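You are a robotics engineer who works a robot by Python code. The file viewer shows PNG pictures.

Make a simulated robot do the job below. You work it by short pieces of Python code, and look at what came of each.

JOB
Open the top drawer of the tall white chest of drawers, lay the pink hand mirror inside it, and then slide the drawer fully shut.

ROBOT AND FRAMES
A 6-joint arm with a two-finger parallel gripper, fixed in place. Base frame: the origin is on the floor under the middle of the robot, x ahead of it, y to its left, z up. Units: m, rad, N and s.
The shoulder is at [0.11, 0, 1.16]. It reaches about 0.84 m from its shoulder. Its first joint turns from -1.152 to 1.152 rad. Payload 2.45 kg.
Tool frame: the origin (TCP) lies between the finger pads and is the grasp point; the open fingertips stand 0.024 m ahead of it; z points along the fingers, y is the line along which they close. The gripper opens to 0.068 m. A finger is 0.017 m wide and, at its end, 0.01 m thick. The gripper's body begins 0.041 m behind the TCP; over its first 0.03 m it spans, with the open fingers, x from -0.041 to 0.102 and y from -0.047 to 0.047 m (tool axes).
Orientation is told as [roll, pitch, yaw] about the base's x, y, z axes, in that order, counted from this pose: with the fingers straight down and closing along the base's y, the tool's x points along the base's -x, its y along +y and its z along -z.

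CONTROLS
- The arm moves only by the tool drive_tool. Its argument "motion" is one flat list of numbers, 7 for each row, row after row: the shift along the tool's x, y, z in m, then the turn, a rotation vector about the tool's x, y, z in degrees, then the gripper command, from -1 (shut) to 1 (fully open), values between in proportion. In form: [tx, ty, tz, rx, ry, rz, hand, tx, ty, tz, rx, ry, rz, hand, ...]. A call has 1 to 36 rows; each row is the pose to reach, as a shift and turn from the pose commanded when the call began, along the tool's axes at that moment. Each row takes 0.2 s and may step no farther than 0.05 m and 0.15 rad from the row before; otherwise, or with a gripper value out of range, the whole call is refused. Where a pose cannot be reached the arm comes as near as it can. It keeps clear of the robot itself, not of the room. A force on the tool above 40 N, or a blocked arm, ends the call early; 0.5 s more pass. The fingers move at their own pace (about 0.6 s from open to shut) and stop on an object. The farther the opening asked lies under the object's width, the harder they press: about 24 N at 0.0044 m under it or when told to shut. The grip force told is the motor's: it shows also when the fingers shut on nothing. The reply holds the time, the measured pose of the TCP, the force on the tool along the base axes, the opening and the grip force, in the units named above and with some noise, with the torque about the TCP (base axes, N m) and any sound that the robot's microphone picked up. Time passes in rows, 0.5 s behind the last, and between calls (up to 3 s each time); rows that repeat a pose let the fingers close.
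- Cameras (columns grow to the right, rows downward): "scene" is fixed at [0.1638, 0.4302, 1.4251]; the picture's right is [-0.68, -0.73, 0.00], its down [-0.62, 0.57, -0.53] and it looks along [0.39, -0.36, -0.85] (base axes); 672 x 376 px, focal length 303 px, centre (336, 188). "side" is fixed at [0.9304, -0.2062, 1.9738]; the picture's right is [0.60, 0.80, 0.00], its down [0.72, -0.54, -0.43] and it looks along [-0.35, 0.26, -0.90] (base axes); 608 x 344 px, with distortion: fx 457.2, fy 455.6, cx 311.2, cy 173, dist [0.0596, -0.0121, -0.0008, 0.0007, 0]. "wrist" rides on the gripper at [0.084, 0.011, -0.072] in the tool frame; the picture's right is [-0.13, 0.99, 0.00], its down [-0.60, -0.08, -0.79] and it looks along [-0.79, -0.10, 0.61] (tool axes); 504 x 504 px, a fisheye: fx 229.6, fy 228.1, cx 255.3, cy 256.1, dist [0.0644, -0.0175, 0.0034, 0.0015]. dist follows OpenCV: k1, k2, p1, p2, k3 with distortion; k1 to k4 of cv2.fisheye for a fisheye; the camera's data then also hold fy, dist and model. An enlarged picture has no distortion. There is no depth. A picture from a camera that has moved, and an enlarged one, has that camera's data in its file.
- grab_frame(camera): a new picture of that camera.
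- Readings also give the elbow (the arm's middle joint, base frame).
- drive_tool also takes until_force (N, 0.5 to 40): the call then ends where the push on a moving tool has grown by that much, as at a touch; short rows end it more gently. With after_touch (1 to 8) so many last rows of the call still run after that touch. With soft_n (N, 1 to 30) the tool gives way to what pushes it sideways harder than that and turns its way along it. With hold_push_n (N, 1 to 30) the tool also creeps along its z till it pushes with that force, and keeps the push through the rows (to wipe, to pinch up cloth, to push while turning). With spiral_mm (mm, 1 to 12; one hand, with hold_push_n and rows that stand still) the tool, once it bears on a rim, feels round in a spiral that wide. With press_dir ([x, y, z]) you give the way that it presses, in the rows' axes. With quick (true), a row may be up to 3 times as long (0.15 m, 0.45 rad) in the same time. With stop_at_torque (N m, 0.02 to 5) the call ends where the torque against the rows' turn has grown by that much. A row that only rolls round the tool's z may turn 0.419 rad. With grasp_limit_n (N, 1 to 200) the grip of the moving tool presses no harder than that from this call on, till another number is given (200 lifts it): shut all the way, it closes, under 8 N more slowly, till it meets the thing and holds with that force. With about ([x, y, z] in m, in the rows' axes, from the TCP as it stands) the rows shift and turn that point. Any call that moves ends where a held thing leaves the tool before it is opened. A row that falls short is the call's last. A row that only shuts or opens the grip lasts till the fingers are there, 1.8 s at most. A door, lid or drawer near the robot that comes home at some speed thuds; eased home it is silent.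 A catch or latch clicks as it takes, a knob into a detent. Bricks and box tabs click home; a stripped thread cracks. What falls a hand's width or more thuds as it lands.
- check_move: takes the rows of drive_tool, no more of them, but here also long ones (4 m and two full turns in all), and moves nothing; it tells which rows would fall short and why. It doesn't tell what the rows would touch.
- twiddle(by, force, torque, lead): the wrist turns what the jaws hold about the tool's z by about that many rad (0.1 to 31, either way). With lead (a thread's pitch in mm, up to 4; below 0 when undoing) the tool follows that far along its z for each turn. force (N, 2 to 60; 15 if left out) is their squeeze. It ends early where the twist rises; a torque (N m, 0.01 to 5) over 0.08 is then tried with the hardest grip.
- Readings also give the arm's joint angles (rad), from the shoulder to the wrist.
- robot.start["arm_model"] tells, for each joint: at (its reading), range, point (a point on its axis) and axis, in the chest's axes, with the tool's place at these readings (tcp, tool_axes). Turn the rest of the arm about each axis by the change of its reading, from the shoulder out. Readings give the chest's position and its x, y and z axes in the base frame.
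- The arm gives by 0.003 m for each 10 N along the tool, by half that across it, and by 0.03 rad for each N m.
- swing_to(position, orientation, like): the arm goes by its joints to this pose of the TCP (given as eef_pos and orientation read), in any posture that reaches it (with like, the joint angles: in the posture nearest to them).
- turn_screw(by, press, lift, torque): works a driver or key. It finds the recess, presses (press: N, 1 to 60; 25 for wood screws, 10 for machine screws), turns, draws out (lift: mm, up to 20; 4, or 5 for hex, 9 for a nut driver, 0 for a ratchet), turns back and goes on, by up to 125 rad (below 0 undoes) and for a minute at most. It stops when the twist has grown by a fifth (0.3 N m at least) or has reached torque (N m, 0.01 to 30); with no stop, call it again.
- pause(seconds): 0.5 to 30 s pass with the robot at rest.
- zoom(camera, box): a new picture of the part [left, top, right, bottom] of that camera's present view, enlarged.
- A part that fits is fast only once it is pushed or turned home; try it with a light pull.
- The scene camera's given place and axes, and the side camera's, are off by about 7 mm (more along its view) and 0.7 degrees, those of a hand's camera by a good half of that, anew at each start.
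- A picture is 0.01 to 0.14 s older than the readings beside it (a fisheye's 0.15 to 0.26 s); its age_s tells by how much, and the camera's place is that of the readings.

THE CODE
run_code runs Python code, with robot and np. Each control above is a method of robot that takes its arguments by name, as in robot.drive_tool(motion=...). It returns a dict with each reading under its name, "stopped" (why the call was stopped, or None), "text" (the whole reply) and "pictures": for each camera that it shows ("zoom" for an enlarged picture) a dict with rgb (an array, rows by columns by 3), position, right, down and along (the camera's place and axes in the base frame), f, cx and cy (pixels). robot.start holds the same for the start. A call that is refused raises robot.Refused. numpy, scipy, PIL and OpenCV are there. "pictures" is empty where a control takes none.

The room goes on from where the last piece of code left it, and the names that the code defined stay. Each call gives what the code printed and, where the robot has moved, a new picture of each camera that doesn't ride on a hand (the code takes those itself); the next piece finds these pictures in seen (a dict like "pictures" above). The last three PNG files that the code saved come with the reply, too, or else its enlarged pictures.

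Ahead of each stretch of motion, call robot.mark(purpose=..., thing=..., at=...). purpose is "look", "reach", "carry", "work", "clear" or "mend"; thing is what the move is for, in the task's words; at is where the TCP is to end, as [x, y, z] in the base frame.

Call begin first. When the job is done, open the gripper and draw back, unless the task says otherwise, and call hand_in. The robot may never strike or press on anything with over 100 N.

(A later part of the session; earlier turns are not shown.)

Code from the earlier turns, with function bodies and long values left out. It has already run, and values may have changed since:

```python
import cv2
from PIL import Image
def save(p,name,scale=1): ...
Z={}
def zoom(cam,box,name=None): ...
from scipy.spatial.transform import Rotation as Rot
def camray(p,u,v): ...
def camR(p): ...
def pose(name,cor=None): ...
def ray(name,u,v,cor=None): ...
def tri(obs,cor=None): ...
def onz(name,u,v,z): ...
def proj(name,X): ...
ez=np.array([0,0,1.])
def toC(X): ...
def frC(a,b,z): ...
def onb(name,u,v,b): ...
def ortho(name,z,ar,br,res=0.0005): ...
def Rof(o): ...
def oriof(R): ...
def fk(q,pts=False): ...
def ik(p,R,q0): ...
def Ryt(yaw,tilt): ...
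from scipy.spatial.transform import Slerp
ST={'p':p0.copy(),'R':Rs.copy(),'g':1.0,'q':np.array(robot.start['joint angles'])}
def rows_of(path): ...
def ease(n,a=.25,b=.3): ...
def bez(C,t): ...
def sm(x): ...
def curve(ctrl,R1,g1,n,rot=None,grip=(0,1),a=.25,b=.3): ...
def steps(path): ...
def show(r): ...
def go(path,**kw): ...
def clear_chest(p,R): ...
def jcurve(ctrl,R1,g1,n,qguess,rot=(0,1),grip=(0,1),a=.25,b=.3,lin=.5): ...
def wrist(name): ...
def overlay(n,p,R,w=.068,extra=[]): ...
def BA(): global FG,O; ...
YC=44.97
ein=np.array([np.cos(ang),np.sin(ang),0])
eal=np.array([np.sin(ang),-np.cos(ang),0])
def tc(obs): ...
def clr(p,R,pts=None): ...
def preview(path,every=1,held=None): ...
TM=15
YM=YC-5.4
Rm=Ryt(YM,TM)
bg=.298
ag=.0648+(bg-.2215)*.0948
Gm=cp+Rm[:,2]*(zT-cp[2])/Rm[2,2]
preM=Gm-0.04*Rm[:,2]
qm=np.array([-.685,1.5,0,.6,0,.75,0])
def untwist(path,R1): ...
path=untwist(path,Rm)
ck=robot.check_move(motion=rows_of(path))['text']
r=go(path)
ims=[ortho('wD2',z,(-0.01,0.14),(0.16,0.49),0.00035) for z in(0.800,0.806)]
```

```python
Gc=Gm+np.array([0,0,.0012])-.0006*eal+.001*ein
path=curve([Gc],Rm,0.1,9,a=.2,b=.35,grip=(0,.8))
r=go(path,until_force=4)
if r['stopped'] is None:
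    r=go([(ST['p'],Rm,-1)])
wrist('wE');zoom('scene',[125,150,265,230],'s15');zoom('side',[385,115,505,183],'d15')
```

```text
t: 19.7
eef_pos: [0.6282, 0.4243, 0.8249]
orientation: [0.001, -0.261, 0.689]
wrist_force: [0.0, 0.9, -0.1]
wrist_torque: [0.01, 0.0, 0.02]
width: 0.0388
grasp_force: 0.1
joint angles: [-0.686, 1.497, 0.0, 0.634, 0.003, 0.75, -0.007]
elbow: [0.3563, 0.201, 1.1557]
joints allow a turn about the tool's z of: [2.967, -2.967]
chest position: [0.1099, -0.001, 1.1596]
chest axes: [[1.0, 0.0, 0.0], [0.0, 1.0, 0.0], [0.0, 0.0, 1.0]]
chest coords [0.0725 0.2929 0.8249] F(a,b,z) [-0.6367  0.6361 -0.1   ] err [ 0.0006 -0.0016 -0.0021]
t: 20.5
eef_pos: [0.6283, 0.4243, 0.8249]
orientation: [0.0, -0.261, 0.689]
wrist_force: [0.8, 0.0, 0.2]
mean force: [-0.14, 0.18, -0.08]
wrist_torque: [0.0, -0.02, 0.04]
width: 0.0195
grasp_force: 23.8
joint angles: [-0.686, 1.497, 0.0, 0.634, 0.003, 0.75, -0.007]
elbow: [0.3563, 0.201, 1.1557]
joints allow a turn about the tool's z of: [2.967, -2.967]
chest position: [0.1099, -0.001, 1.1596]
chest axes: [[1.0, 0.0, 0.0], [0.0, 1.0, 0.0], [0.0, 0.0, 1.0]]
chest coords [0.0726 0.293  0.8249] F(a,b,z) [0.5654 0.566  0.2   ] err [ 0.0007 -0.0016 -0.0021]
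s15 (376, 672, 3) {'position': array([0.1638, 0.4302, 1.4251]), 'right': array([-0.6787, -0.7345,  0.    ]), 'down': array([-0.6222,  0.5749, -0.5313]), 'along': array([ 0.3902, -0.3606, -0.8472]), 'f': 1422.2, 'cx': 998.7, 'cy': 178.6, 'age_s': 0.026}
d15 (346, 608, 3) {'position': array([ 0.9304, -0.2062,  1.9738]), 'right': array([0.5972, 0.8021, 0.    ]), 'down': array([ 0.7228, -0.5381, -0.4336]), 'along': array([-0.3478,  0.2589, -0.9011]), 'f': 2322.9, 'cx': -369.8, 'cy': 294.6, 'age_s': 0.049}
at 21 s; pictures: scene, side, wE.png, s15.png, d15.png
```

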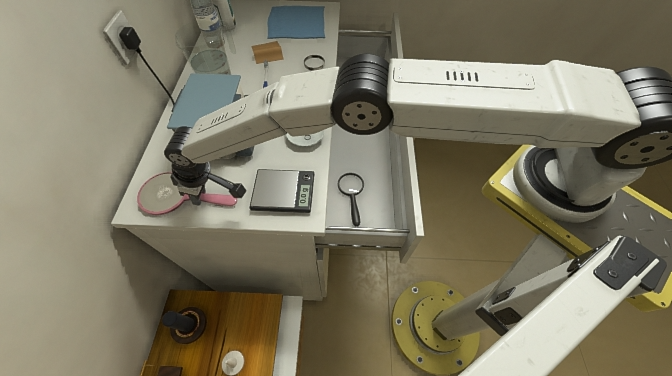

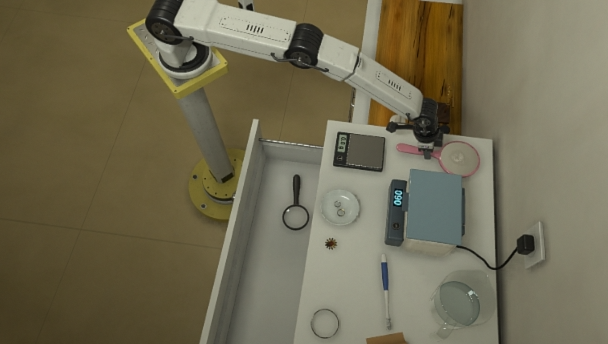

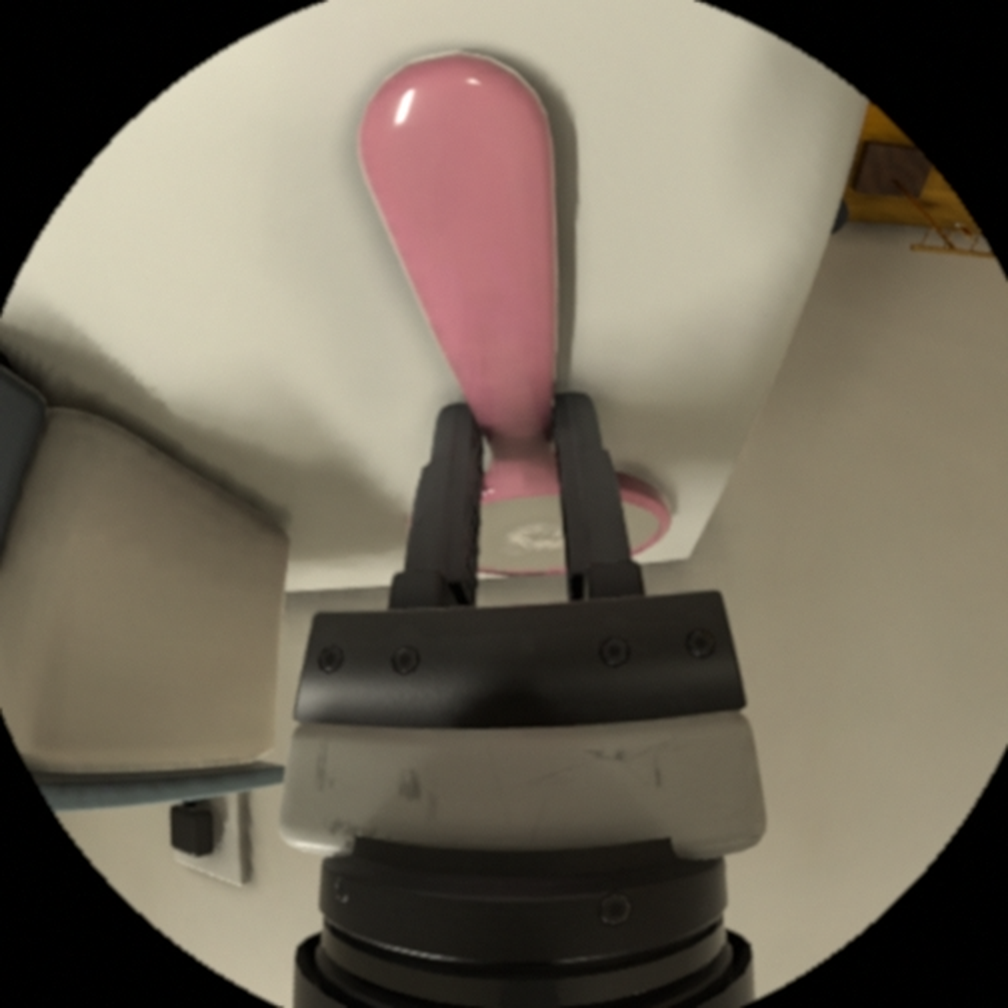

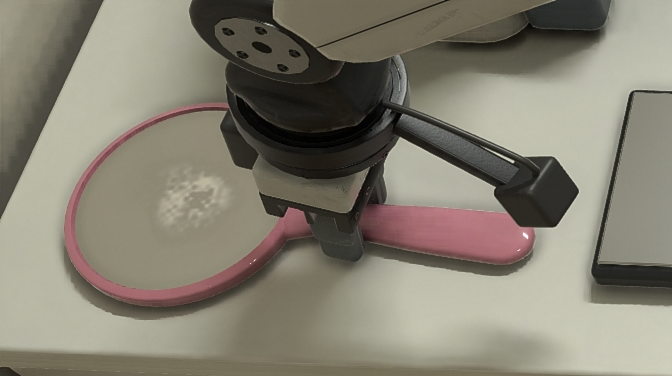

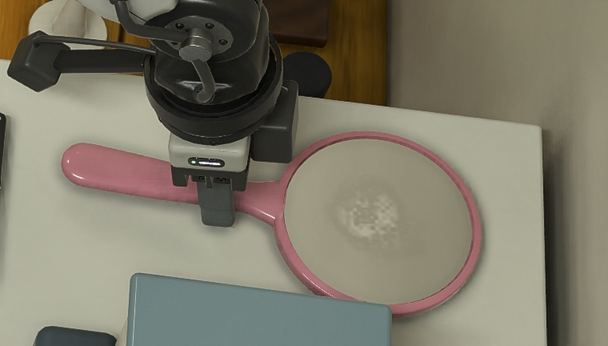

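```python
pg=np.array(r['eef_pos']);Rg=Rof(r['orientation'])
th=np.linspace(0,2*np.pi,24,endpoint=False)
MP=np.array([frC(.0795+.058*np.cos(t),.385+.058*np.sin(t),.80) for t in th]+[frC(.064+.014*np.cos(t),.2215+.014*np.sin(t),.80) for t in th[::3]])
MP=(MP-pg)@Rg
Rp=Ryt(YC-90,TM);Pp=frC(.42,-.098,.597+.025)
robot.mark(purpose='carry',thing='pink hand mirror',at=[float(x) for x in Pp])
path=curve([ST['p']+.02*ez,ST['p']+.045*ez-.008*ein],Rm,-1,5,a=.5,b=.3)
r=go(path)
wrist('wF');zoom('scene',[110,150,250,230],'s16');zoom('side',[385,105,505,173],'d16')
```

```text
t: 21.9
eef_pos: [0.6235, 0.4186, 0.8701]
orientation: [0.001, -0.261, 0.689]
wrist_force: [-0.4, -0.7, -0.6]
wrist_torque: [0.05, 0.0, -0.02]
width: 0.0195
grasp_force: 24.2
joint angles: [-0.684, 1.326, 0.0, 0.833, 0.003, 0.723, -0.009]
elbow: [0.3548, 0.1971, 1.2037]
joints allow a turn about the tool's z of: [2.967, -2.967]
chest position: [0.1099, -0.001, 1.1596]
chest axes: [[1.0, 0.0, 0.0], [0.0, 1.0, 0.0], [0.0, 0.0, 1.0]]
chest coords [0.0732 0.2856 0.8701] F(a,b,z) [ 0.2125 -0.7777 -0.6   ] err [ 0.0016 -0.0016 -0.0019]
s16 (376, 672, 3) {'position': array([0.1639, 0.4302, 1.4251]), 'right': array([-0.6787, -0.7345,  0.    ]), 'down': array([-0.6222,  0.5749, -0.5313]), 'along': array([ 0.3902, -0.3606, -0.8472]), 'f': 1422.2, 'cx': 1069.2, 'cy': 178.6, 'age_s': 0.025}
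d16 (346, 608, 3) {'position': array([ 0.9304, -0.2062,  1.9738]), 'right': array([0.5972, 0.8021, 0.    ]), 'down': array([ 0.7228, -0.5381, -0.4336]), 'along': array([-0.3478,  0.2589, -0.9011]), 'f': 2320.1, 'cx': -369.0, 'cy': 345.1, 'age_s': 0.048}
at 22 s; pictures: scene, side, wF.png, s16.png, d16.png
```

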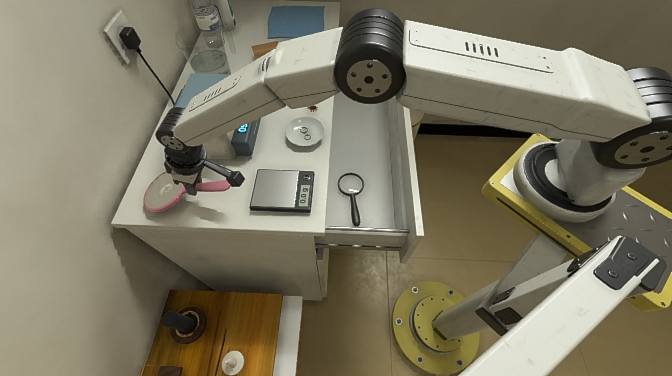

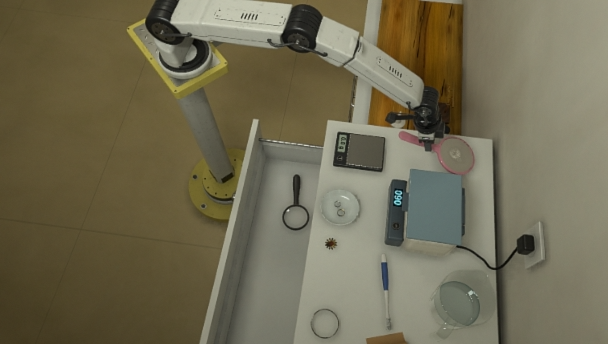

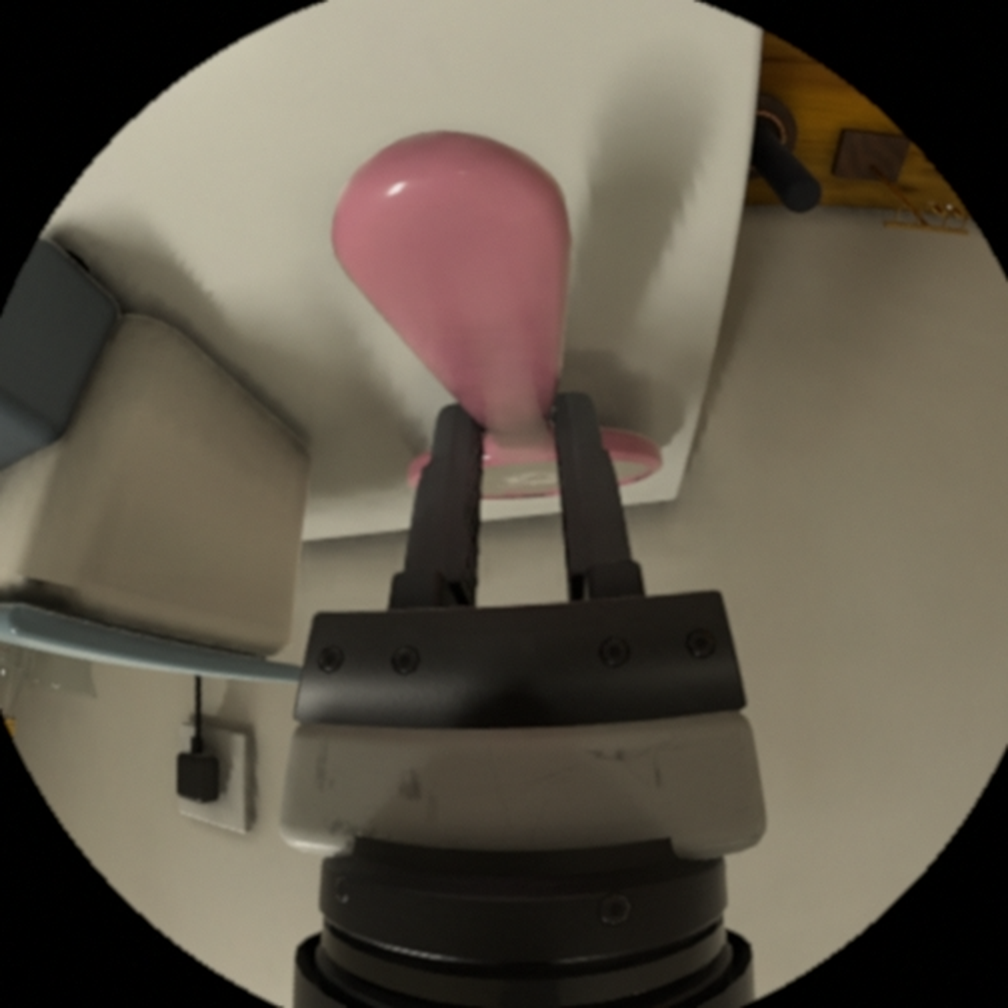

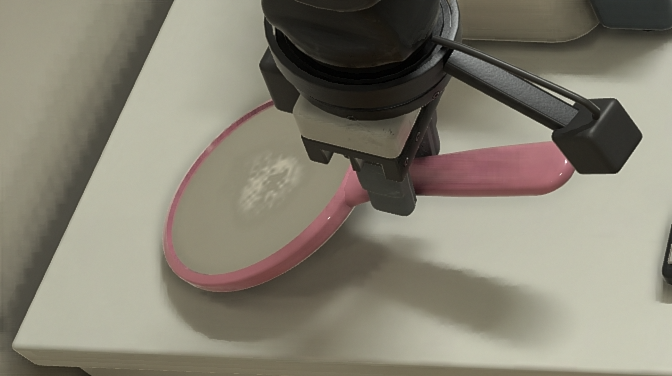

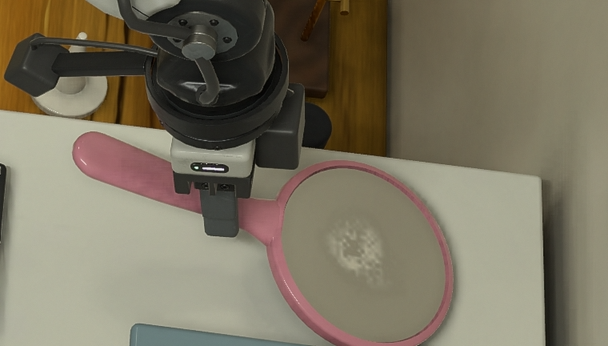

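```python
pF=np.array(r['eef_pos']);RF=Rof(r['orientation'])
zoom('scene',[165,172,225,206],'s17');zoom('side',[400,128,460,162],'d17');zoom('wrist',[205,170,315,260],'wF1')
for n in('s17','d17','wF1'): overlay(n,pF,RF,w=.0205)
```

```text
s17 (376, 672, 3) {'position': array([0.1639, 0.4302, 1.4251]), 'right': array([-0.6787, -0.7345,  0.    ]), 'down': array([-0.6222,  0.5749, -0.5313]), 'along': array([ 0.3902, -0.3606, -0.8472]), 'f': 3346.4, 'cx': 1895.3, 'cy': 176.9, 'age_s': 0.025}
d17 (346, 608, 3) {'position': array([ 0.9304, -0.2062,  1.9738]), 'right': array([0.5972, 0.8021, 0.    ]), 'down': array([ 0.7228, -0.5381, -0.4336]), 'along': array([-0.3478,  0.2589, -0.9011]), 'f': 4629.4, 'cx': -892.3, 'cy': 455.8, 'age_s': 0.048}
wF1 (504, 504, 3) {'position': array([0.5378, 0.3627, 0.9197]), 'right': array([-0.5347,  0.8443,  0.0341]), 'down': array([0.3431, 0.18  , 0.9219]), 'along': array([ 0.7722,  0.5047, -0.3859]), 'f': 993.8, 'cx': 229.4, 'cy': 442.3, 'age_s': 0.209}
at 22 s; pictures: s17.png, d17.png, wF1.png
```

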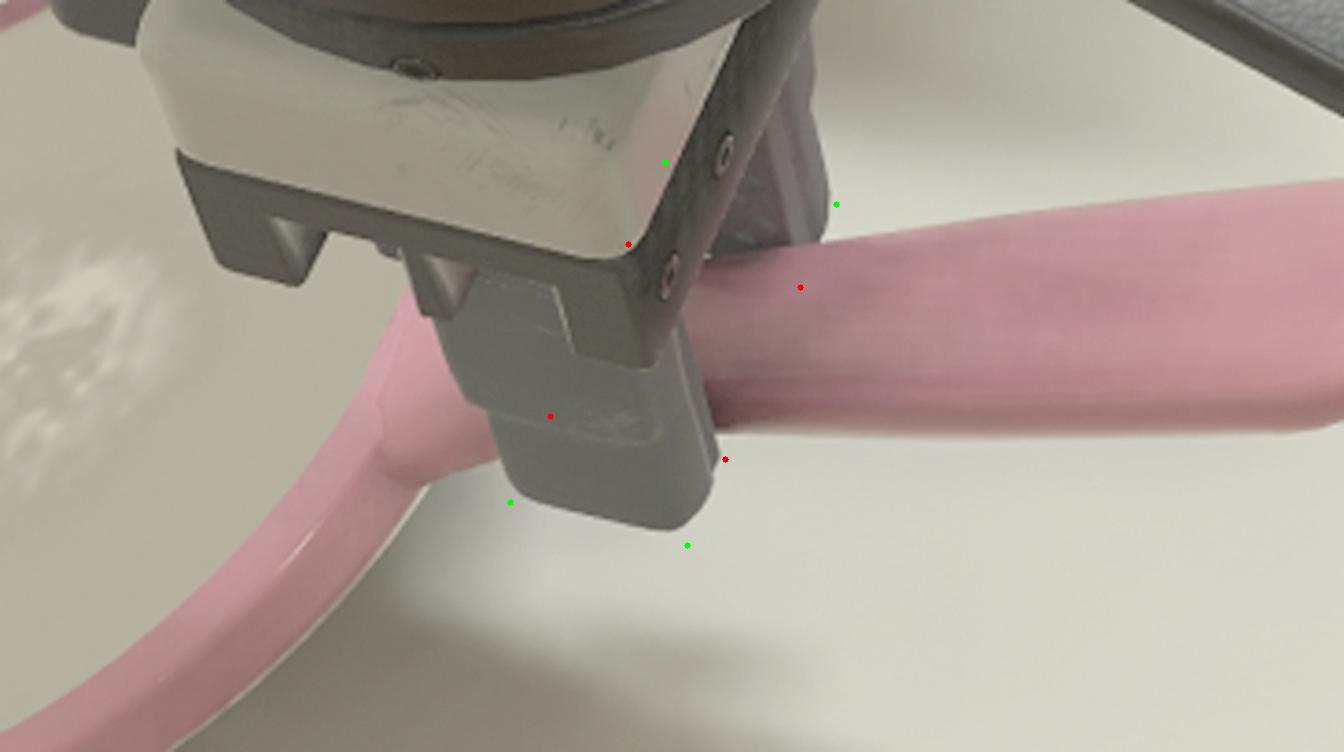

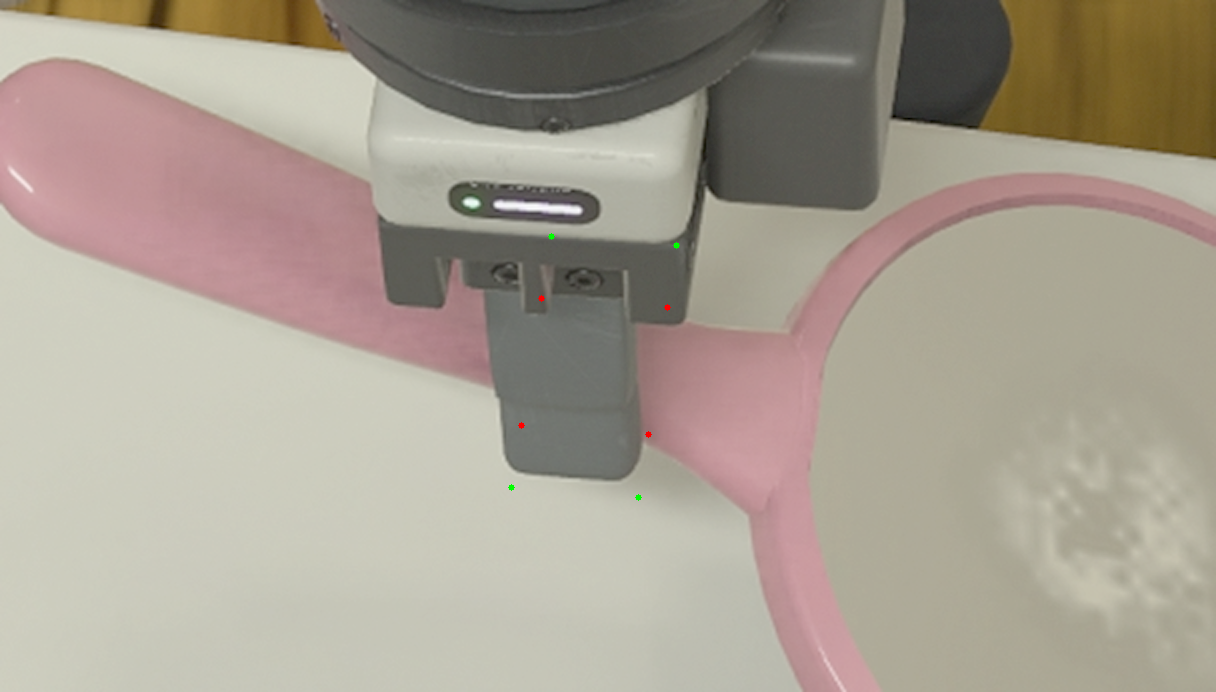

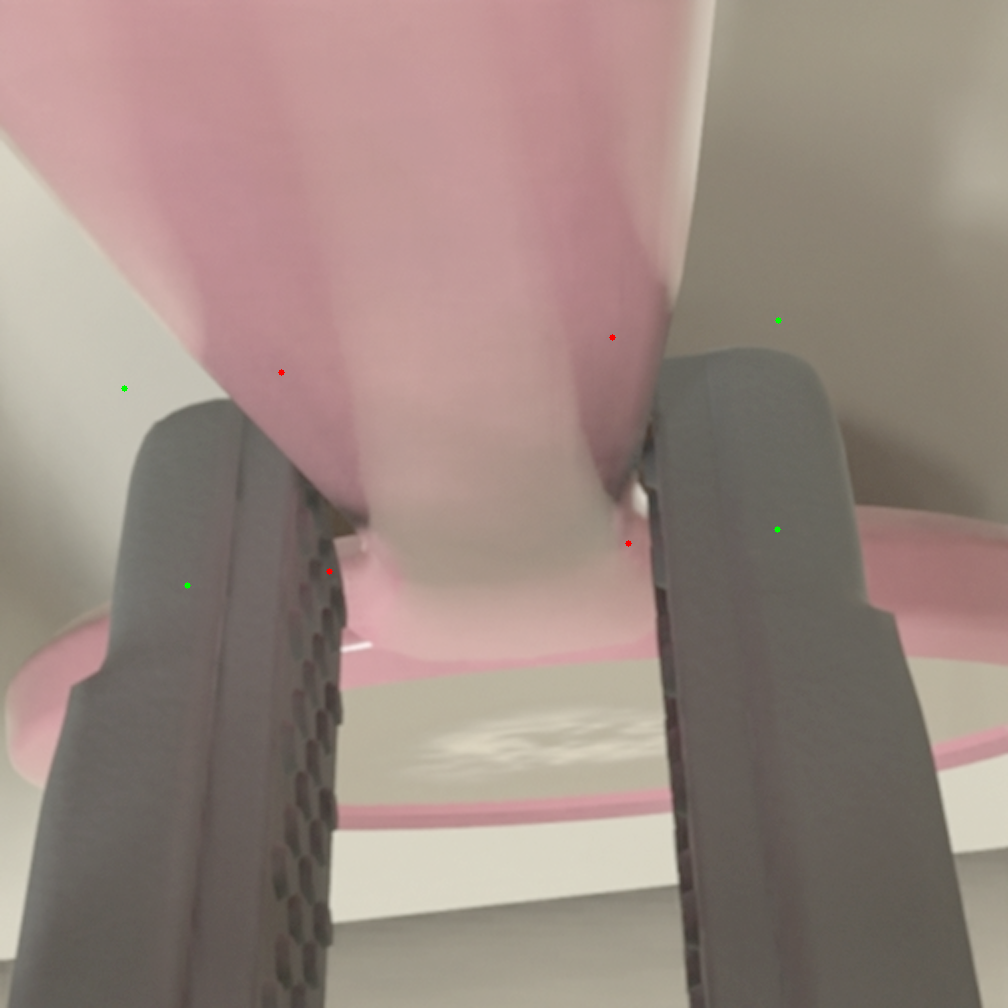

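```python
def projN(name,X):
    o,R=pose(name);p=Z[name];c=(X-o)@R
    if p.get('model')=='fisheye':
        rr=np.hypot(c[:,0],c[:,1]);t=np.arctan2(rr,c[:,2]);k=p['dist'];td=t*(1+k[0]*t**2+k[1]*t**4+k[2]*t**6+k[3]*t**8)
        return np.stack([p['cx']+p['f']*td*c[:,0]/rr,p['cy']+p['fy']*td*c[:,1]/rr],1)
    return np.stack([p['cx']+p['f']*c[:,0]/c[:,2],p['cy']+p['f']*c[:,1]/c[:,2]],1)
def pink(name):
    im=cv2.GaussianBlur(Z[name]['rgb'].astype(np.float32),(0,0),.7);return (im[...,0]-im[...,1])/(im[...,0]+im[...,1]+10)>.085
# width profile from the first side picture and the wrist picture
um=np.array([np.cos(np.radians(YM)),np.sin(np.radians(YM)),0]);vm=np.cross(ez,um);M0=frC(ag,bg,0.8)
for n,z in(('d2',.807),('s3',.807),('wD1',.806)):
    mk=pink(n).astype(np.float32);out=[]
    for s in np.arange(-.084,.032,.004):
        vs=np.arange(-.025,.025,.0001);X=M0+s*um+vs[:,None]*vm+(z-.8)*ez;uv=projN(n,X).astype(np.float32)
        m=cv2.remap(mk,uv[:,:1],uv[:,1:],cv2.INTER_LINEAR).ravel()>.5
        out.append('%d:%.1f(%.1f)'%(round(s*1000),(vs[m].max()-vs[m].min())*1000,(vs[m].max()+vs[m].min())*500) if m.any() else '-')
    print(n,' '.join(out))
# features
def tl(X,p): d=X-p;return np.array([d@um,d@vm,d[2]])*1000
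for nm,a,b in(('handle end',[('s3',563,205),('d2',85,112)],[('s16',552,168),('d16',97,154)]),('smudge',[('s3',268,163),('d2',370,162)],[('s16',268,181),('d16',356,248)])):
    A,ea=tri(a);B,eb=tri(b);print(nm,tl(A,pg),tl(B,pF),ea,eb,toC(A),toC(B))
print(robot.check_move(motion=[0,0,0,0,0,0,-1]).keys())
```

```text
d2 -84:25.2(0.4) -80:28.1(0.5) -76:29.1(0.3) -72:28.4(0.3) -68:27.8(0.3) -64:28.1(0.4) -60:27.7(0.2) -56:27.7(0.5) -52:27.0(0.5) -48:27.0(0.2) -44:26.4(0.2) -40:26.3(0.4) -36:25.6(0.4) -32:25.0(0.4) -28:24.2(0.4) -24:23.6(0.4) -20:22.9(0.3) -16:22.3(0.3) -12:21.6(0.3) -8:20.9(0.2) -4:20.2(0.3) 0:19.5(0.2) 4:20.2(0.3) 8:19.5(0.2) 12:20.2(0.2) 16:20.8(0.2) 20:23.4(-0.1) 24:25.6(-0.0) 28:28.6(-0.1)
s3 -84:24.6(0.9) -80:27.6(0.5) -76:28.6(0.3) -72:28.2(0.1) -68:28.2(0.1) -64:27.7(0.3) -60:27.8(0.3) -56:27.7(0.2) -52:26.6(0.2) -48:26.6(0.2) -44:26.6(0.1) -40:25.8(0.3) -36:25.5(0.0) -32:25.0(0.2) -28:24.3(-0.1) -24:23.7(0.2) -20:23.5(0.0) -16:22.5(0.1) -12:21.2(0.1) -8:21.3(0.0) -4:20.2(0.1) 0:20.1(-0.1) 4:19.5(0.2) 8:20.1(0.4) 12:20.1(0.4) 16:21.4(0.4) 20:23.2(0.6) 24:25.7(0.5) 28:28.6(0.8)
wD1 -84:21.9(1.4) -80:26.1(1.6) -76:27.2(1.6) -72:27.2(1.7) -68:26.6(1.6) -64:26.5(1.5) -60:26.2(1.5) -56:26.1(1.4) -52:25.6(1.5) -48:25.3(1.5) -44:25.2(1.4) -40:24.5(1.3) -36:24.3(1.2) -32:23.7(1.4) -28:23.1(1.2) -24:22.6(1.3) -20:21.8(1.2) -16:21.3(1.2) -12:20.3(1.1) -8:19.5(0.9) -4:18.8(1.1) 0:18.4(1.1) 4:18.0(1.1) 8:18.3(1.2) 12:18.5(0.9) 16:19.8(1.0) 20:22.2(1.1) 24:25.0(0.9) 28:42.5(0.3)
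handle end [-72.8157   0.7273 -18.3485] [-71.8382   0.0962   3.6984] [0.0001 0.0001] [0.0012 0.0012] [0.065  0.2206 0.8066] [0.0663 0.2141 0.8738]
smudge [ 85.4182   1.8919 -10.4   ] [ 81.6264   2.2537 -39.4609] [0.0003 0.0003] [0.0008 0.0008] [0.0787 0.3782 0.8145] [0.0786 0.367  0.8306]
dict_keys(['stopped', 'text', 'every row is in reach', 'pictures'])
at 22 s; pictures: scene, side
```

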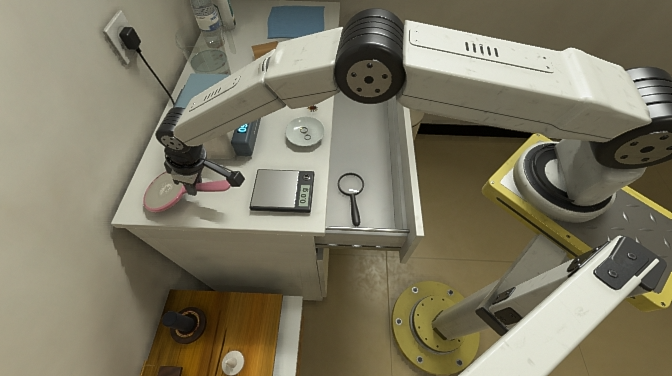

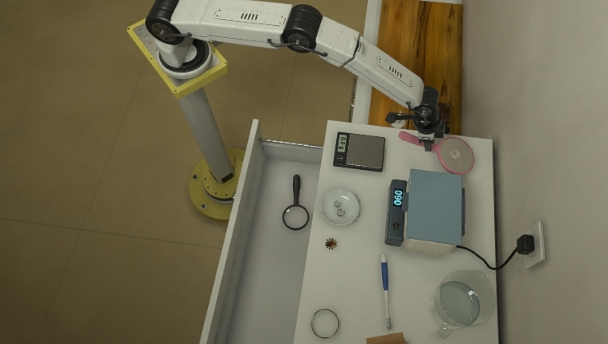

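```python
piv_t=np.array([.008,0,.0175]);piv0=pg+Rg@piv_t;print(toC(piv0))
for tilt in(5,6,7,8,9):
    R2=Ryt(YM,tilt);p2=piv0-.022*um-R2@piv_t
    q,e=ik(p2+.006*um+np.array([0,0,.002]),R2,ST['q']);print(tilt,toC(p2),q,e)
R2=Ryt(YM,7);p2=piv0-.022*um-R2@piv_t
errc=np.array([.001,-.0016,-.0021])
path=curve([ST['p']-.012*um-.015*ez,p2-errc+.012*ez,p2-errc],R2,-1,11,a=.2,b=.35,rot=(0,.85))
preview(path+[(p2-errc+.007*um,R2,0)],3)
```

```text
[0.0722 0.2898 0.8059]
5 [0.0708 0.2743 0.8241] [-0.6868  1.6569  0.      0.2959  0.0004  1.1013 -0.004 ] 2.82150828471619e-09
6 [0.0708 0.274  0.8242] [-0.6868  1.6009  0.      0.4066  0.0005  1.0293 -0.004 ] 1.8553292046001467e-08
7 [0.0707 0.2737 0.8243] [-0.6867  1.5647  0.      0.4793  0.0006  0.9753 -0.0041] 2.1787193493938005e-12
8 [0.0707 0.2734 0.8244] [-0.6867  1.5361  0.      0.5375  0.0007  0.9282 -0.0042] 1.019786748204799e-09
9 [0.0707 0.273  0.8245] [-0.6867  1.5119  0.      0.5874  0.0008  0.8851 -0.0043] 5.299909105805427e-12
steps (np.float64(0.006999999999999976), 0.027824701460960118)
0 [0.071 0.284 0.87 ] [  0. -15.  40.] q [-0.69  1.33  0.83  0.    0.72 -0.  ] 0.0 chest 0.046 cleaner 0.056 
3 [0.07  0.277 0.857] [  0. -12.  40.] q [-0.69  1.37  0.78  0.    0.78 -0.  ] 0.0 chest 0.032 cleaner 0.057 
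6 [0.069 0.274 0.841] [-0. -8. 40.] q [-0.69  1.46  0.64  0.    0.9  -0.  ] 0.0 chest 0.016 cleaner 0.057 
9 [0.069 0.274 0.827] [ 0. -7. 40.] q [-0.69  1.51  0.58  0.    0.93 -0.  ] 0.0 chest 0.003 scale 0.048 
11 [0.07  0.281 0.826] [ 0. -7. 40.] q [-0.69  1.58  0.45  0.    0.99 -0.  ] 0.0 chest 0.002 scale 0.047 
every row is in reach
at 22 s; pictures: scene, side
```

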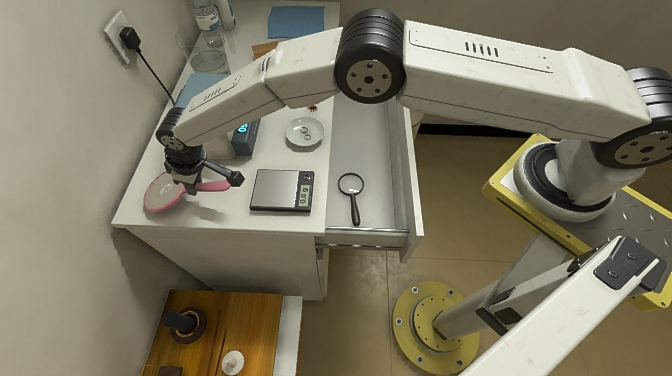

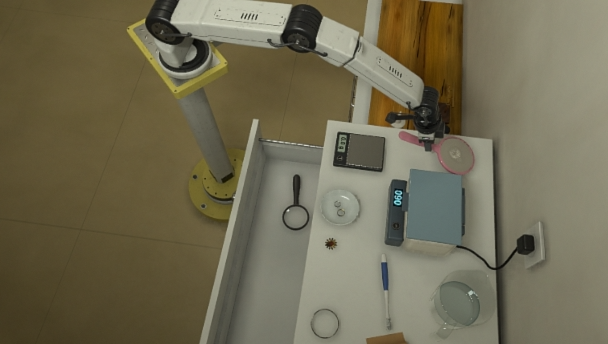

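```python
robot.mark(purpose='mend',thing='pink hand mirror',at=[float(x) for x in p2+.006*um])
r=go(path,until_force=4)
r=go([(ST['p'],ST['R'],-.12)])
pH=np.array(r['eef_pos']);RH=Rof(r['orientation'])
zoom('scene',[130,155,270,235],'s18');zoom('wrist',[150,20,330,300],'wH2');zoom('wrist',[195,150,325,280],'wH1');zoom('side',[380,115,500,183],'d18')
ims=[ortho(n,.806,(0.01,0.13),(0.16,0.49),0.00035) for n in('s18','d18','wH2')]
Image.fromarray(np.vstack(ims)).save('o.png')
```

```text
t: 24.5
eef_pos: [0.612, 0.4128, 0.8248]
orientation: [-0.004, -0.125, 0.691]
wrist_force: [-0.2, -0.1, -0.3]
wrist_torque: [0.06, 0.02, 0.0]
width: 0.0195
grasp_force: 23.6
joint angles: [-0.688, 1.508, 0.0, 0.6, -0.003, 0.911, 0.0]
elbow: [0.3573, 0.2, 1.1512]
joints allow a turn about the tool's z of: [2.967, -2.967]
chest position: [0.1099, -0.001, 1.1596]
chest axes: [[1.0, 0.0, 0.0], [0.0, 1.0, 0.0], [0.0, 0.0, 1.0]]
chest coords [0.0692 0.2733 0.8248] F(a,b,z) [-0.0706 -0.2122 -0.3   ] err [-0.0003 -0.0007 -0.0016]
t: 25.1
eef_pos: [0.6119, 0.4129, 0.8247]
orientation: [-0.004, -0.125, 0.691]
wrist_force: [0.0, -0.5, -0.2]
mean force: [0.09, 0.02, 0.26]
wrist_torque: [0.01, -0.02, 0.03]
width: 0.0295
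grasp_force: 0.1
joint angles: [-0.688, 1.508, 0.0, 0.599, -0.003, 0.911, 0.0]
elbow: [0.3573, 0.2, 1.1512]
joints allow a turn about the tool's z of: [2.967, -2.967]
chest position: [0.1099, -0.001, 1.1596]
chest axes: [[1.0, 0.0, 0.0], [0.0, 1.0, 0.0], [0.0, 0.0, 1.0]]
chest coords [0.069  0.2733 0.8247] F(a,b,z) [ 0.3537 -0.3534 -0.2   ] err [-0.0004 -0.0006 -0.0017]
s18 (376, 672, 3) {'position': array([0.1638, 0.4302, 1.4251]), 'right': array([-0.6787, -0.7345,  0.    ]), 'down': array([-0.6222,  0.5749, -0.5313]), 'along': array([ 0.3902, -0.3606, -0.8472]), 'f': 1422.2, 'cx': 975.2, 'cy': 155.1, 'age_s': 0.042}
wH2 (504, 504, 3) {'position': array([0.5318, 0.3621, 0.887 ]), 'right': array([-0.5328,  0.8461,  0.0143]), 'down': array([0.4359, 0.26  , 0.8616]), 'along': array([ 0.7253,  0.4654, -0.5073]), 'f': 268.8, 'cx': 284.3, 'cy': 448.3, 'age_s': 0.226}
wH1 (504, 504, 3) {'position': array([0.5318, 0.3621, 0.887 ]), 'right': array([-0.5328,  0.8461,  0.0143]), 'down': array([0.4359, 0.26  , 0.8616]), 'along': array([ 0.7253,  0.4654, -0.5073]), 'f': 816.7, 'cx': 232.8, 'cy': 415.4, 'age_s': 0.226}
d18 (346, 608, 3) {'position': array([ 0.9304, -0.2062,  1.9738]), 'right': array([0.5972, 0.8021, 0.    ]), 'down': array([ 0.7228, -0.5381, -0.4336]), 'along': array([-0.3478,  0.2589, -0.9011]), 'f': 2322.9, 'cx': -345.0, 'cy': 294.6, 'age_s': 0.032}
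at 25 s; pictures: scene, side, wH1.png, d18.png, o.png
```

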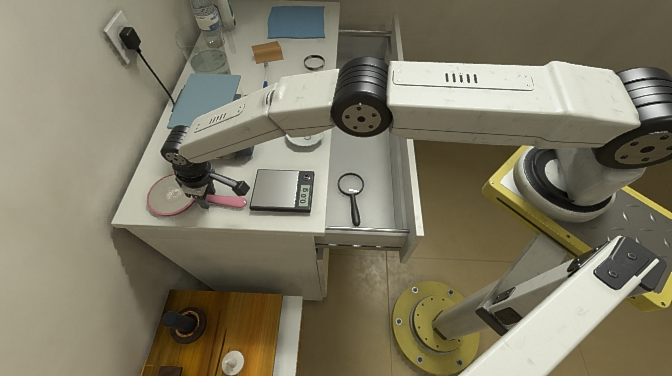

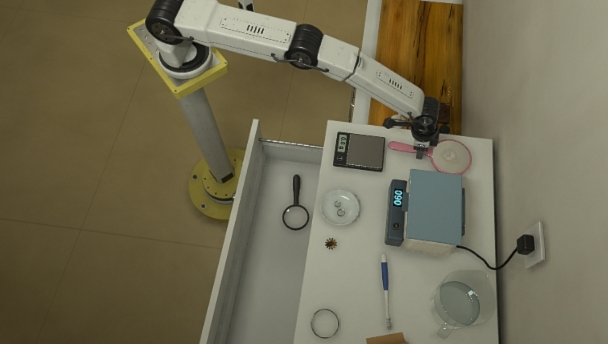

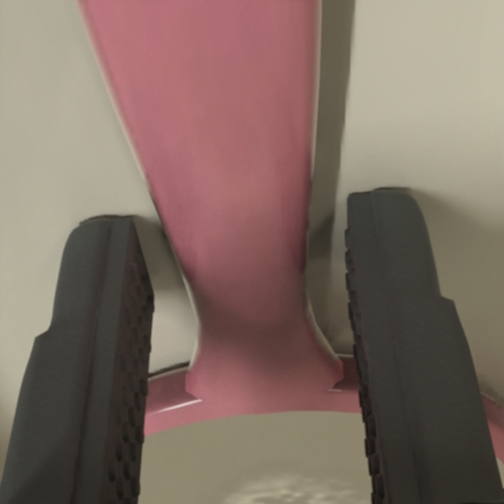

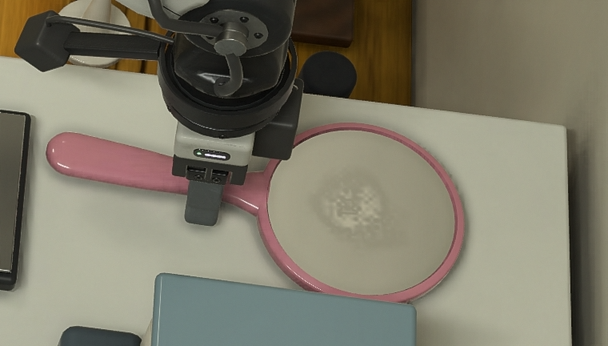

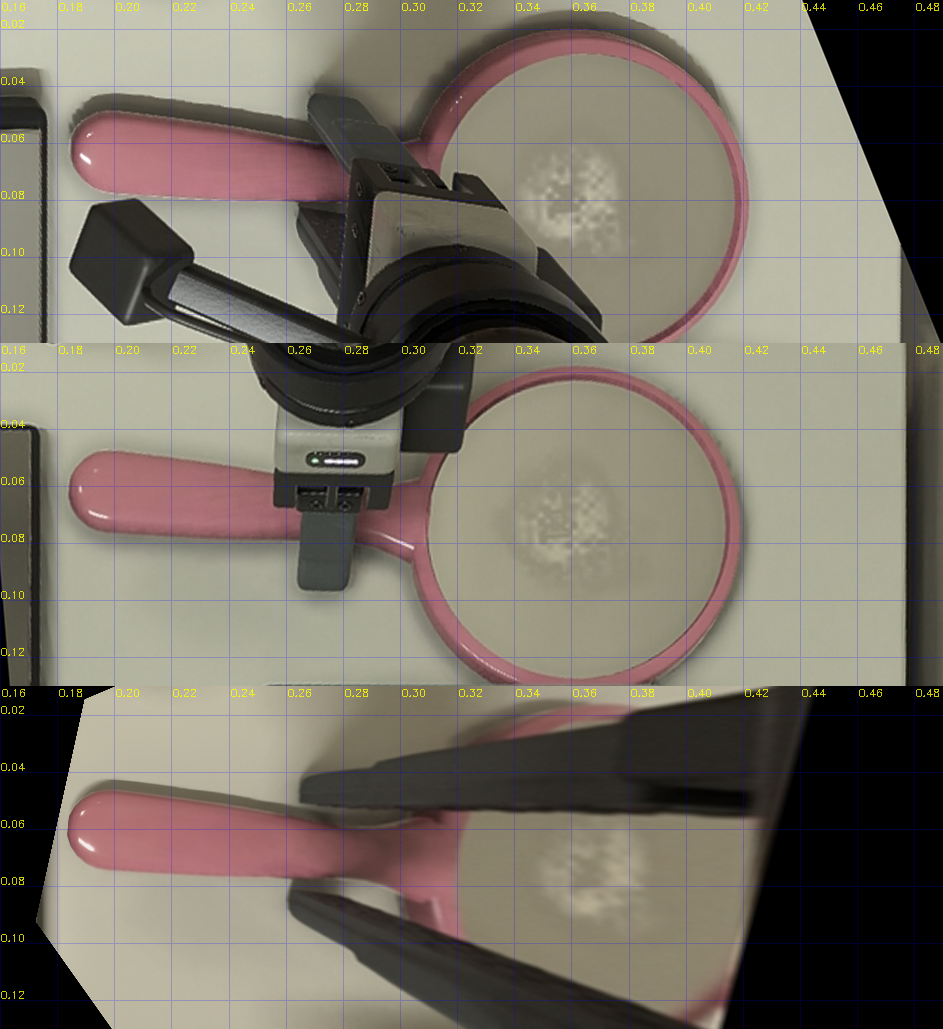

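```python
for z in(.805,.807):
    c0=pH+RH[:,2]*(z-pH[2])/RH[2,2];out=[]
    im=cv2.GaussianBlur(Z['wH1']['rgb'].astype(np.float32),(0,0),.7);mk=((im[...,0]-im[...,1])/(im[...,0]+im[...,1]+30)).astype(np.float32)
    for s in np.arange(-.016,.028,.002):
        vs=np.arange(-.0145,.0145,.00005);X=c0+s*um+vs[:,None]*vm;uv=projN('wH1',X).astype(np.float32)
        m=cv2.remap(mk,uv[:,:1],uv[:,1:],cv2.INTER_LINEAR).ravel()>.07
        out.append('%d:%.1f(%.1f)'%(round(s*1000),(vs[m].max()-vs[m].min())*1000,(vs[m].max()+vs[m].min())*500) if m.any() else '-')
    print(z,' '.join(out))
```

```text
0.805 -16:22.4(1.7) -14:22.1(1.7) -12:21.8(1.6) -10:21.5(1.5) -8:21.2(1.5) -6:20.7(1.5) -4:20.4(1.5) -2:20.0(1.6) 0:19.6(1.6) 2:18.9(1.7) 4:18.3(1.8) 6:17.9(1.8) 8:17.8(1.8) 10:17.9(1.8) 12:18.2(1.9) 14:18.5(1.9) 16:19.2(1.9) 18:20.1(1.9) 20:20.8(1.8) 22:22.0(1.9) 24:23.5(1.9) 26:24.9(1.9)
0.807 -16:21.6(1.9) -14:21.3(1.8) -12:21.0(1.7) -10:20.7(1.7) -8:20.3(1.7) -6:26.1(-1.4) -4:19.5(1.8) -2:25.9(-1.6) 0:18.4(1.9) 2:17.9(2.0) 4:17.5(2.0) 6:17.4(2.0) 8:17.6(2.0) 10:17.7(2.1) 12:18.2(2.2) 14:18.9(2.1) 16:19.8(2.0) 18:20.6(2.0) 20:21.8(2.1) 22:23.4(2.1) 24:24.9(2.0) 26:28.9(-0.0)
at 25 s; pictures: none, as the robot has not moved
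```

```python
tgt=ST['p']+.008*um-.0002*ez
path=curve([tgt],ST['R'],-.12,3,a=.3,b=.3)
r=go(path,until_force=4)
d=np.array(r['eef_pos'])-pH;Rn=Rof(r['orientation']);d2=d+.019*(Rn[:,2]-RH[:,2]);print('moved',d2@um,d2@vm,d2[2])
if 0.0058<d2@um<0.009:
    r=go([(ST['p'],ST['R'],-1)])
wrist('wI');zoom('wrist',[195,150,325,280],'wI1');save(Z['wI'],'wI.png',2)
```

```text
t: 26.0
eef_pos: [0.6172, 0.4171, 0.8247]
orientation: [-0.004, -0.124, 0.691]
wrist_force: [-0.2, -0.6, -0.9]
wrist_torque: [0.03, 0.02, 0.01]
width: 0.0295
grasp_force: 0.0
joint angles: [-0.688, 1.566, 0.0, 0.483, -0.003, 0.97, 0.0]
elbow: [0.3532, 0.1998, 1.1318]
joints allow a turn about the tool's z of: [2.967, -2.967]
chest position: [0.1099, -0.001, 1.1596]
chest axes: [[1.0, 0.0, 0.0], [0.0, 1.0, 0.0], [0.0, 0.0, 1.0]]
chest coords [0.0698 0.2801 0.8247] F(a,b,z) [ 0.2831 -0.5655 -0.9   ] err [-0.0013 -0.0015 -0.0015]
moved 0.006742121683383054 -0.0001386585433662419 -2.3593747873397186e-06
t: 27.0
eef_pos: [0.6185, 0.417, 0.8249]
orientation: [-0.002, -0.122, 0.691]
wrist_force: [-0.5, -0.1, 0.2]
mean force: [-0.17, -0.09, 0.17]
wrist_torque: [-0.02, 0.01, -0.03]
width: 0.0192
grasp_force: 23.5
joint angles: [-0.688, 1.571, 0.0, 0.469, -0.003, 0.977, 0.0]
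elbow: [0.3556, 0.2007, 1.1331]
joints allow a turn about the tool's z of: [2.967, -2.967]
chest position: [0.1099, -0.001, 1.1596]
chest axes: [[1.0, 0.0, 0.0], [0.0, 1.0, 0.0], [0.0, 0.0, 1.0]]
chest coords [0.0708 0.2809 0.8249] F(a,b,z) [-0.2826 -0.4244  0.2   ] err [-0.     -0.0016 -0.0013]
wI1 (504, 504, 3) {'position': array([0.5393, 0.367 , 0.8865]), 'right': array([-0.5326,  0.8462,  0.0128]), 'down': array([0.4349, 0.2606, 0.862 ]), 'along': array([ 0.7261,  0.4646, -0.5068]), 'f': 816.7, 'cx': 232.8, 'cy': 415.4, 'age_s': 0.224}
at 27 s; pictures: scene, side, wI1.png, wI.png
```

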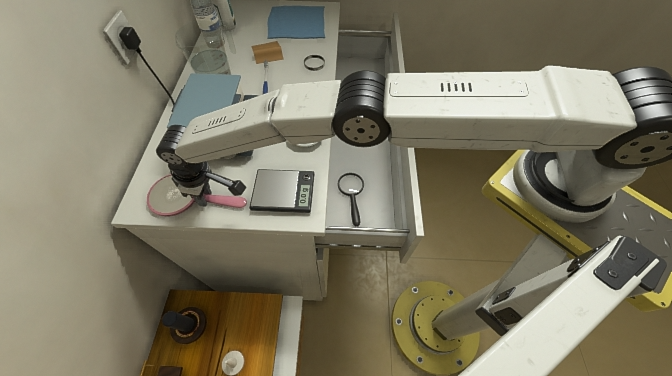

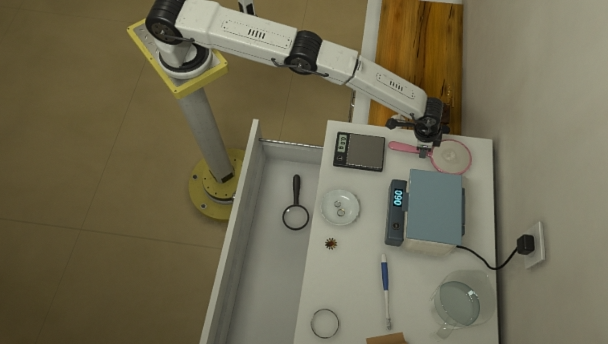

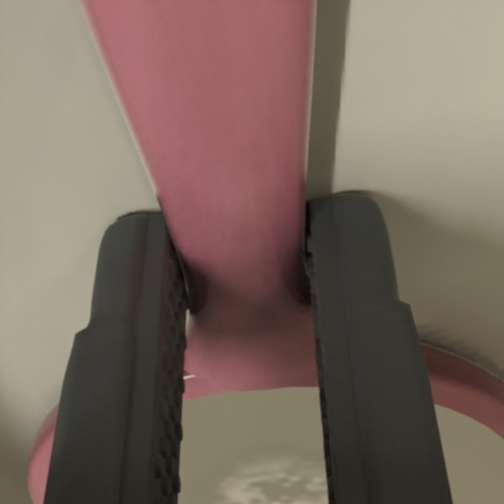

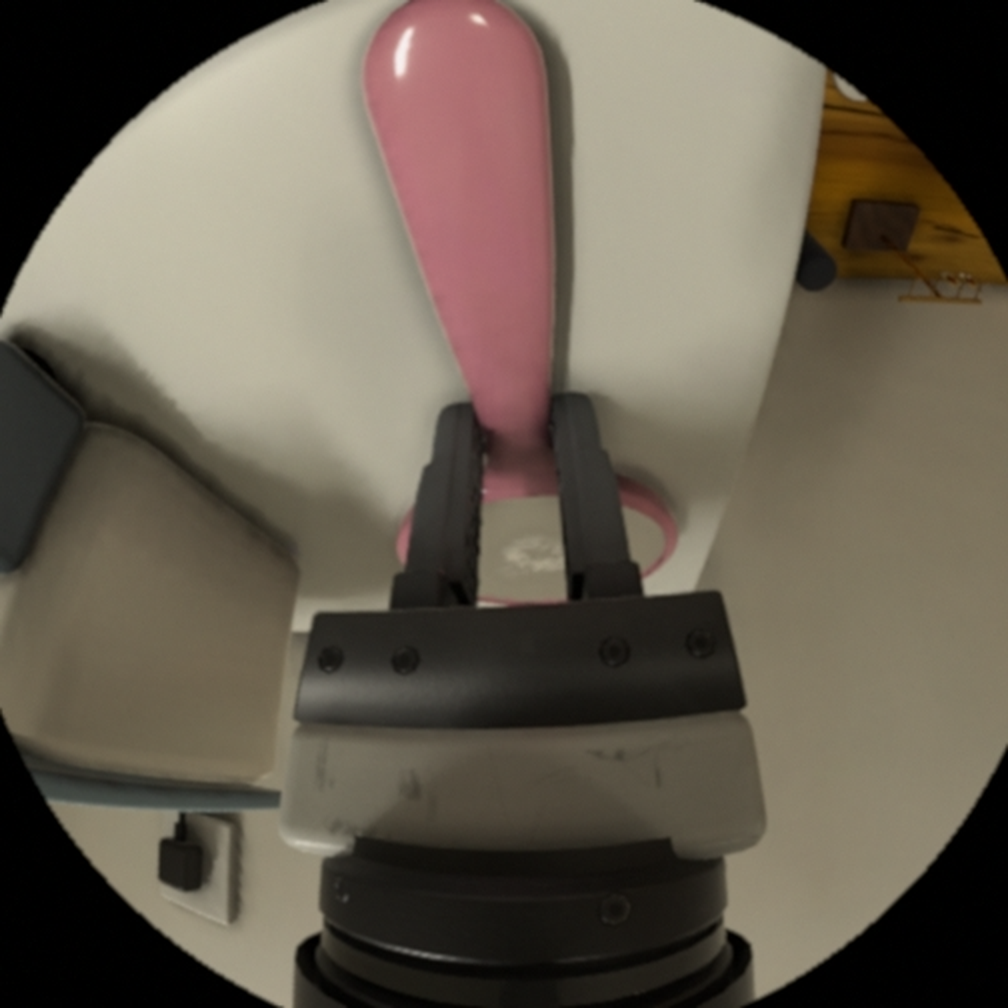

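```python
pg2=np.array(r['eef_pos']);Rg2=Rof(r['orientation'])
Rp=Ryt(YC-90,7)
robot.mark(purpose='carry',thing='pink hand mirror',at=[float(x) for x in Pp])
path=curve([ST['p']+.03*ez],ST['R'],-1,5,a=.5,b=.4)
r=go(path)
wrist('wJ');zoom('scene',[120,150,260,230],'s19');zoom('wrist',[195,150,325,280],'wJ1')
```

```text
t: 28.3
eef_pos: [0.6185, 0.4174, 0.8549]
orientation: [-0.004, -0.121, 0.688]
wrist_force: [0.6, 0.9, -2.2]
wrist_torque: [-0.04, 0.06, 0.01]
width: 0.0192
grasp_force: 24.2
joint angles: [-0.688, 1.475, 0.0, 0.571, -0.003, 0.977, 0.0]
elbow: [0.3579, 0.2025, 1.1608]
joints allow a turn about the tool's z of: [2.967, -2.967]
chest position: [0.1099, -0.001, 1.1596]
chest axes: [[1.0, 0.0, 0.0], [0.0, 1.0, 0.0], [0.0, 0.0, 1.0]]
chest coords [0.0705 0.2812 0.8549] F(a,b,z) [-0.2127  1.0605 -2.2   ] err [-0.     -0.0012 -0.0013]
s19 (376, 672, 3) {'position': array([0.1639, 0.4302, 1.4251]), 'right': array([-0.6787, -0.7344,  0.    ]), 'down': array([-0.6222,  0.5749, -0.5313]), 'along': array([ 0.3902, -0.3606, -0.8472]), 'f': 1422.2, 'cx': 1022.2, 'cy': 178.6, 'age_s': 0.052}
wJ1 (504, 504, 3) {'position': array([0.5394, 0.3668, 0.917 ]), 'right': array([-0.5319,  0.8467,  0.0112]), 'down': array([0.4373, 0.2635, 0.8599]), 'along': array([ 0.7251,  0.4623, -0.5104]), 'f': 816.7, 'cx': 232.8, 'cy': 415.4, 'age_s': 0.203}
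at 28 s; pictures: scene, side, wJ.png, s19.png, wJ1.png
```

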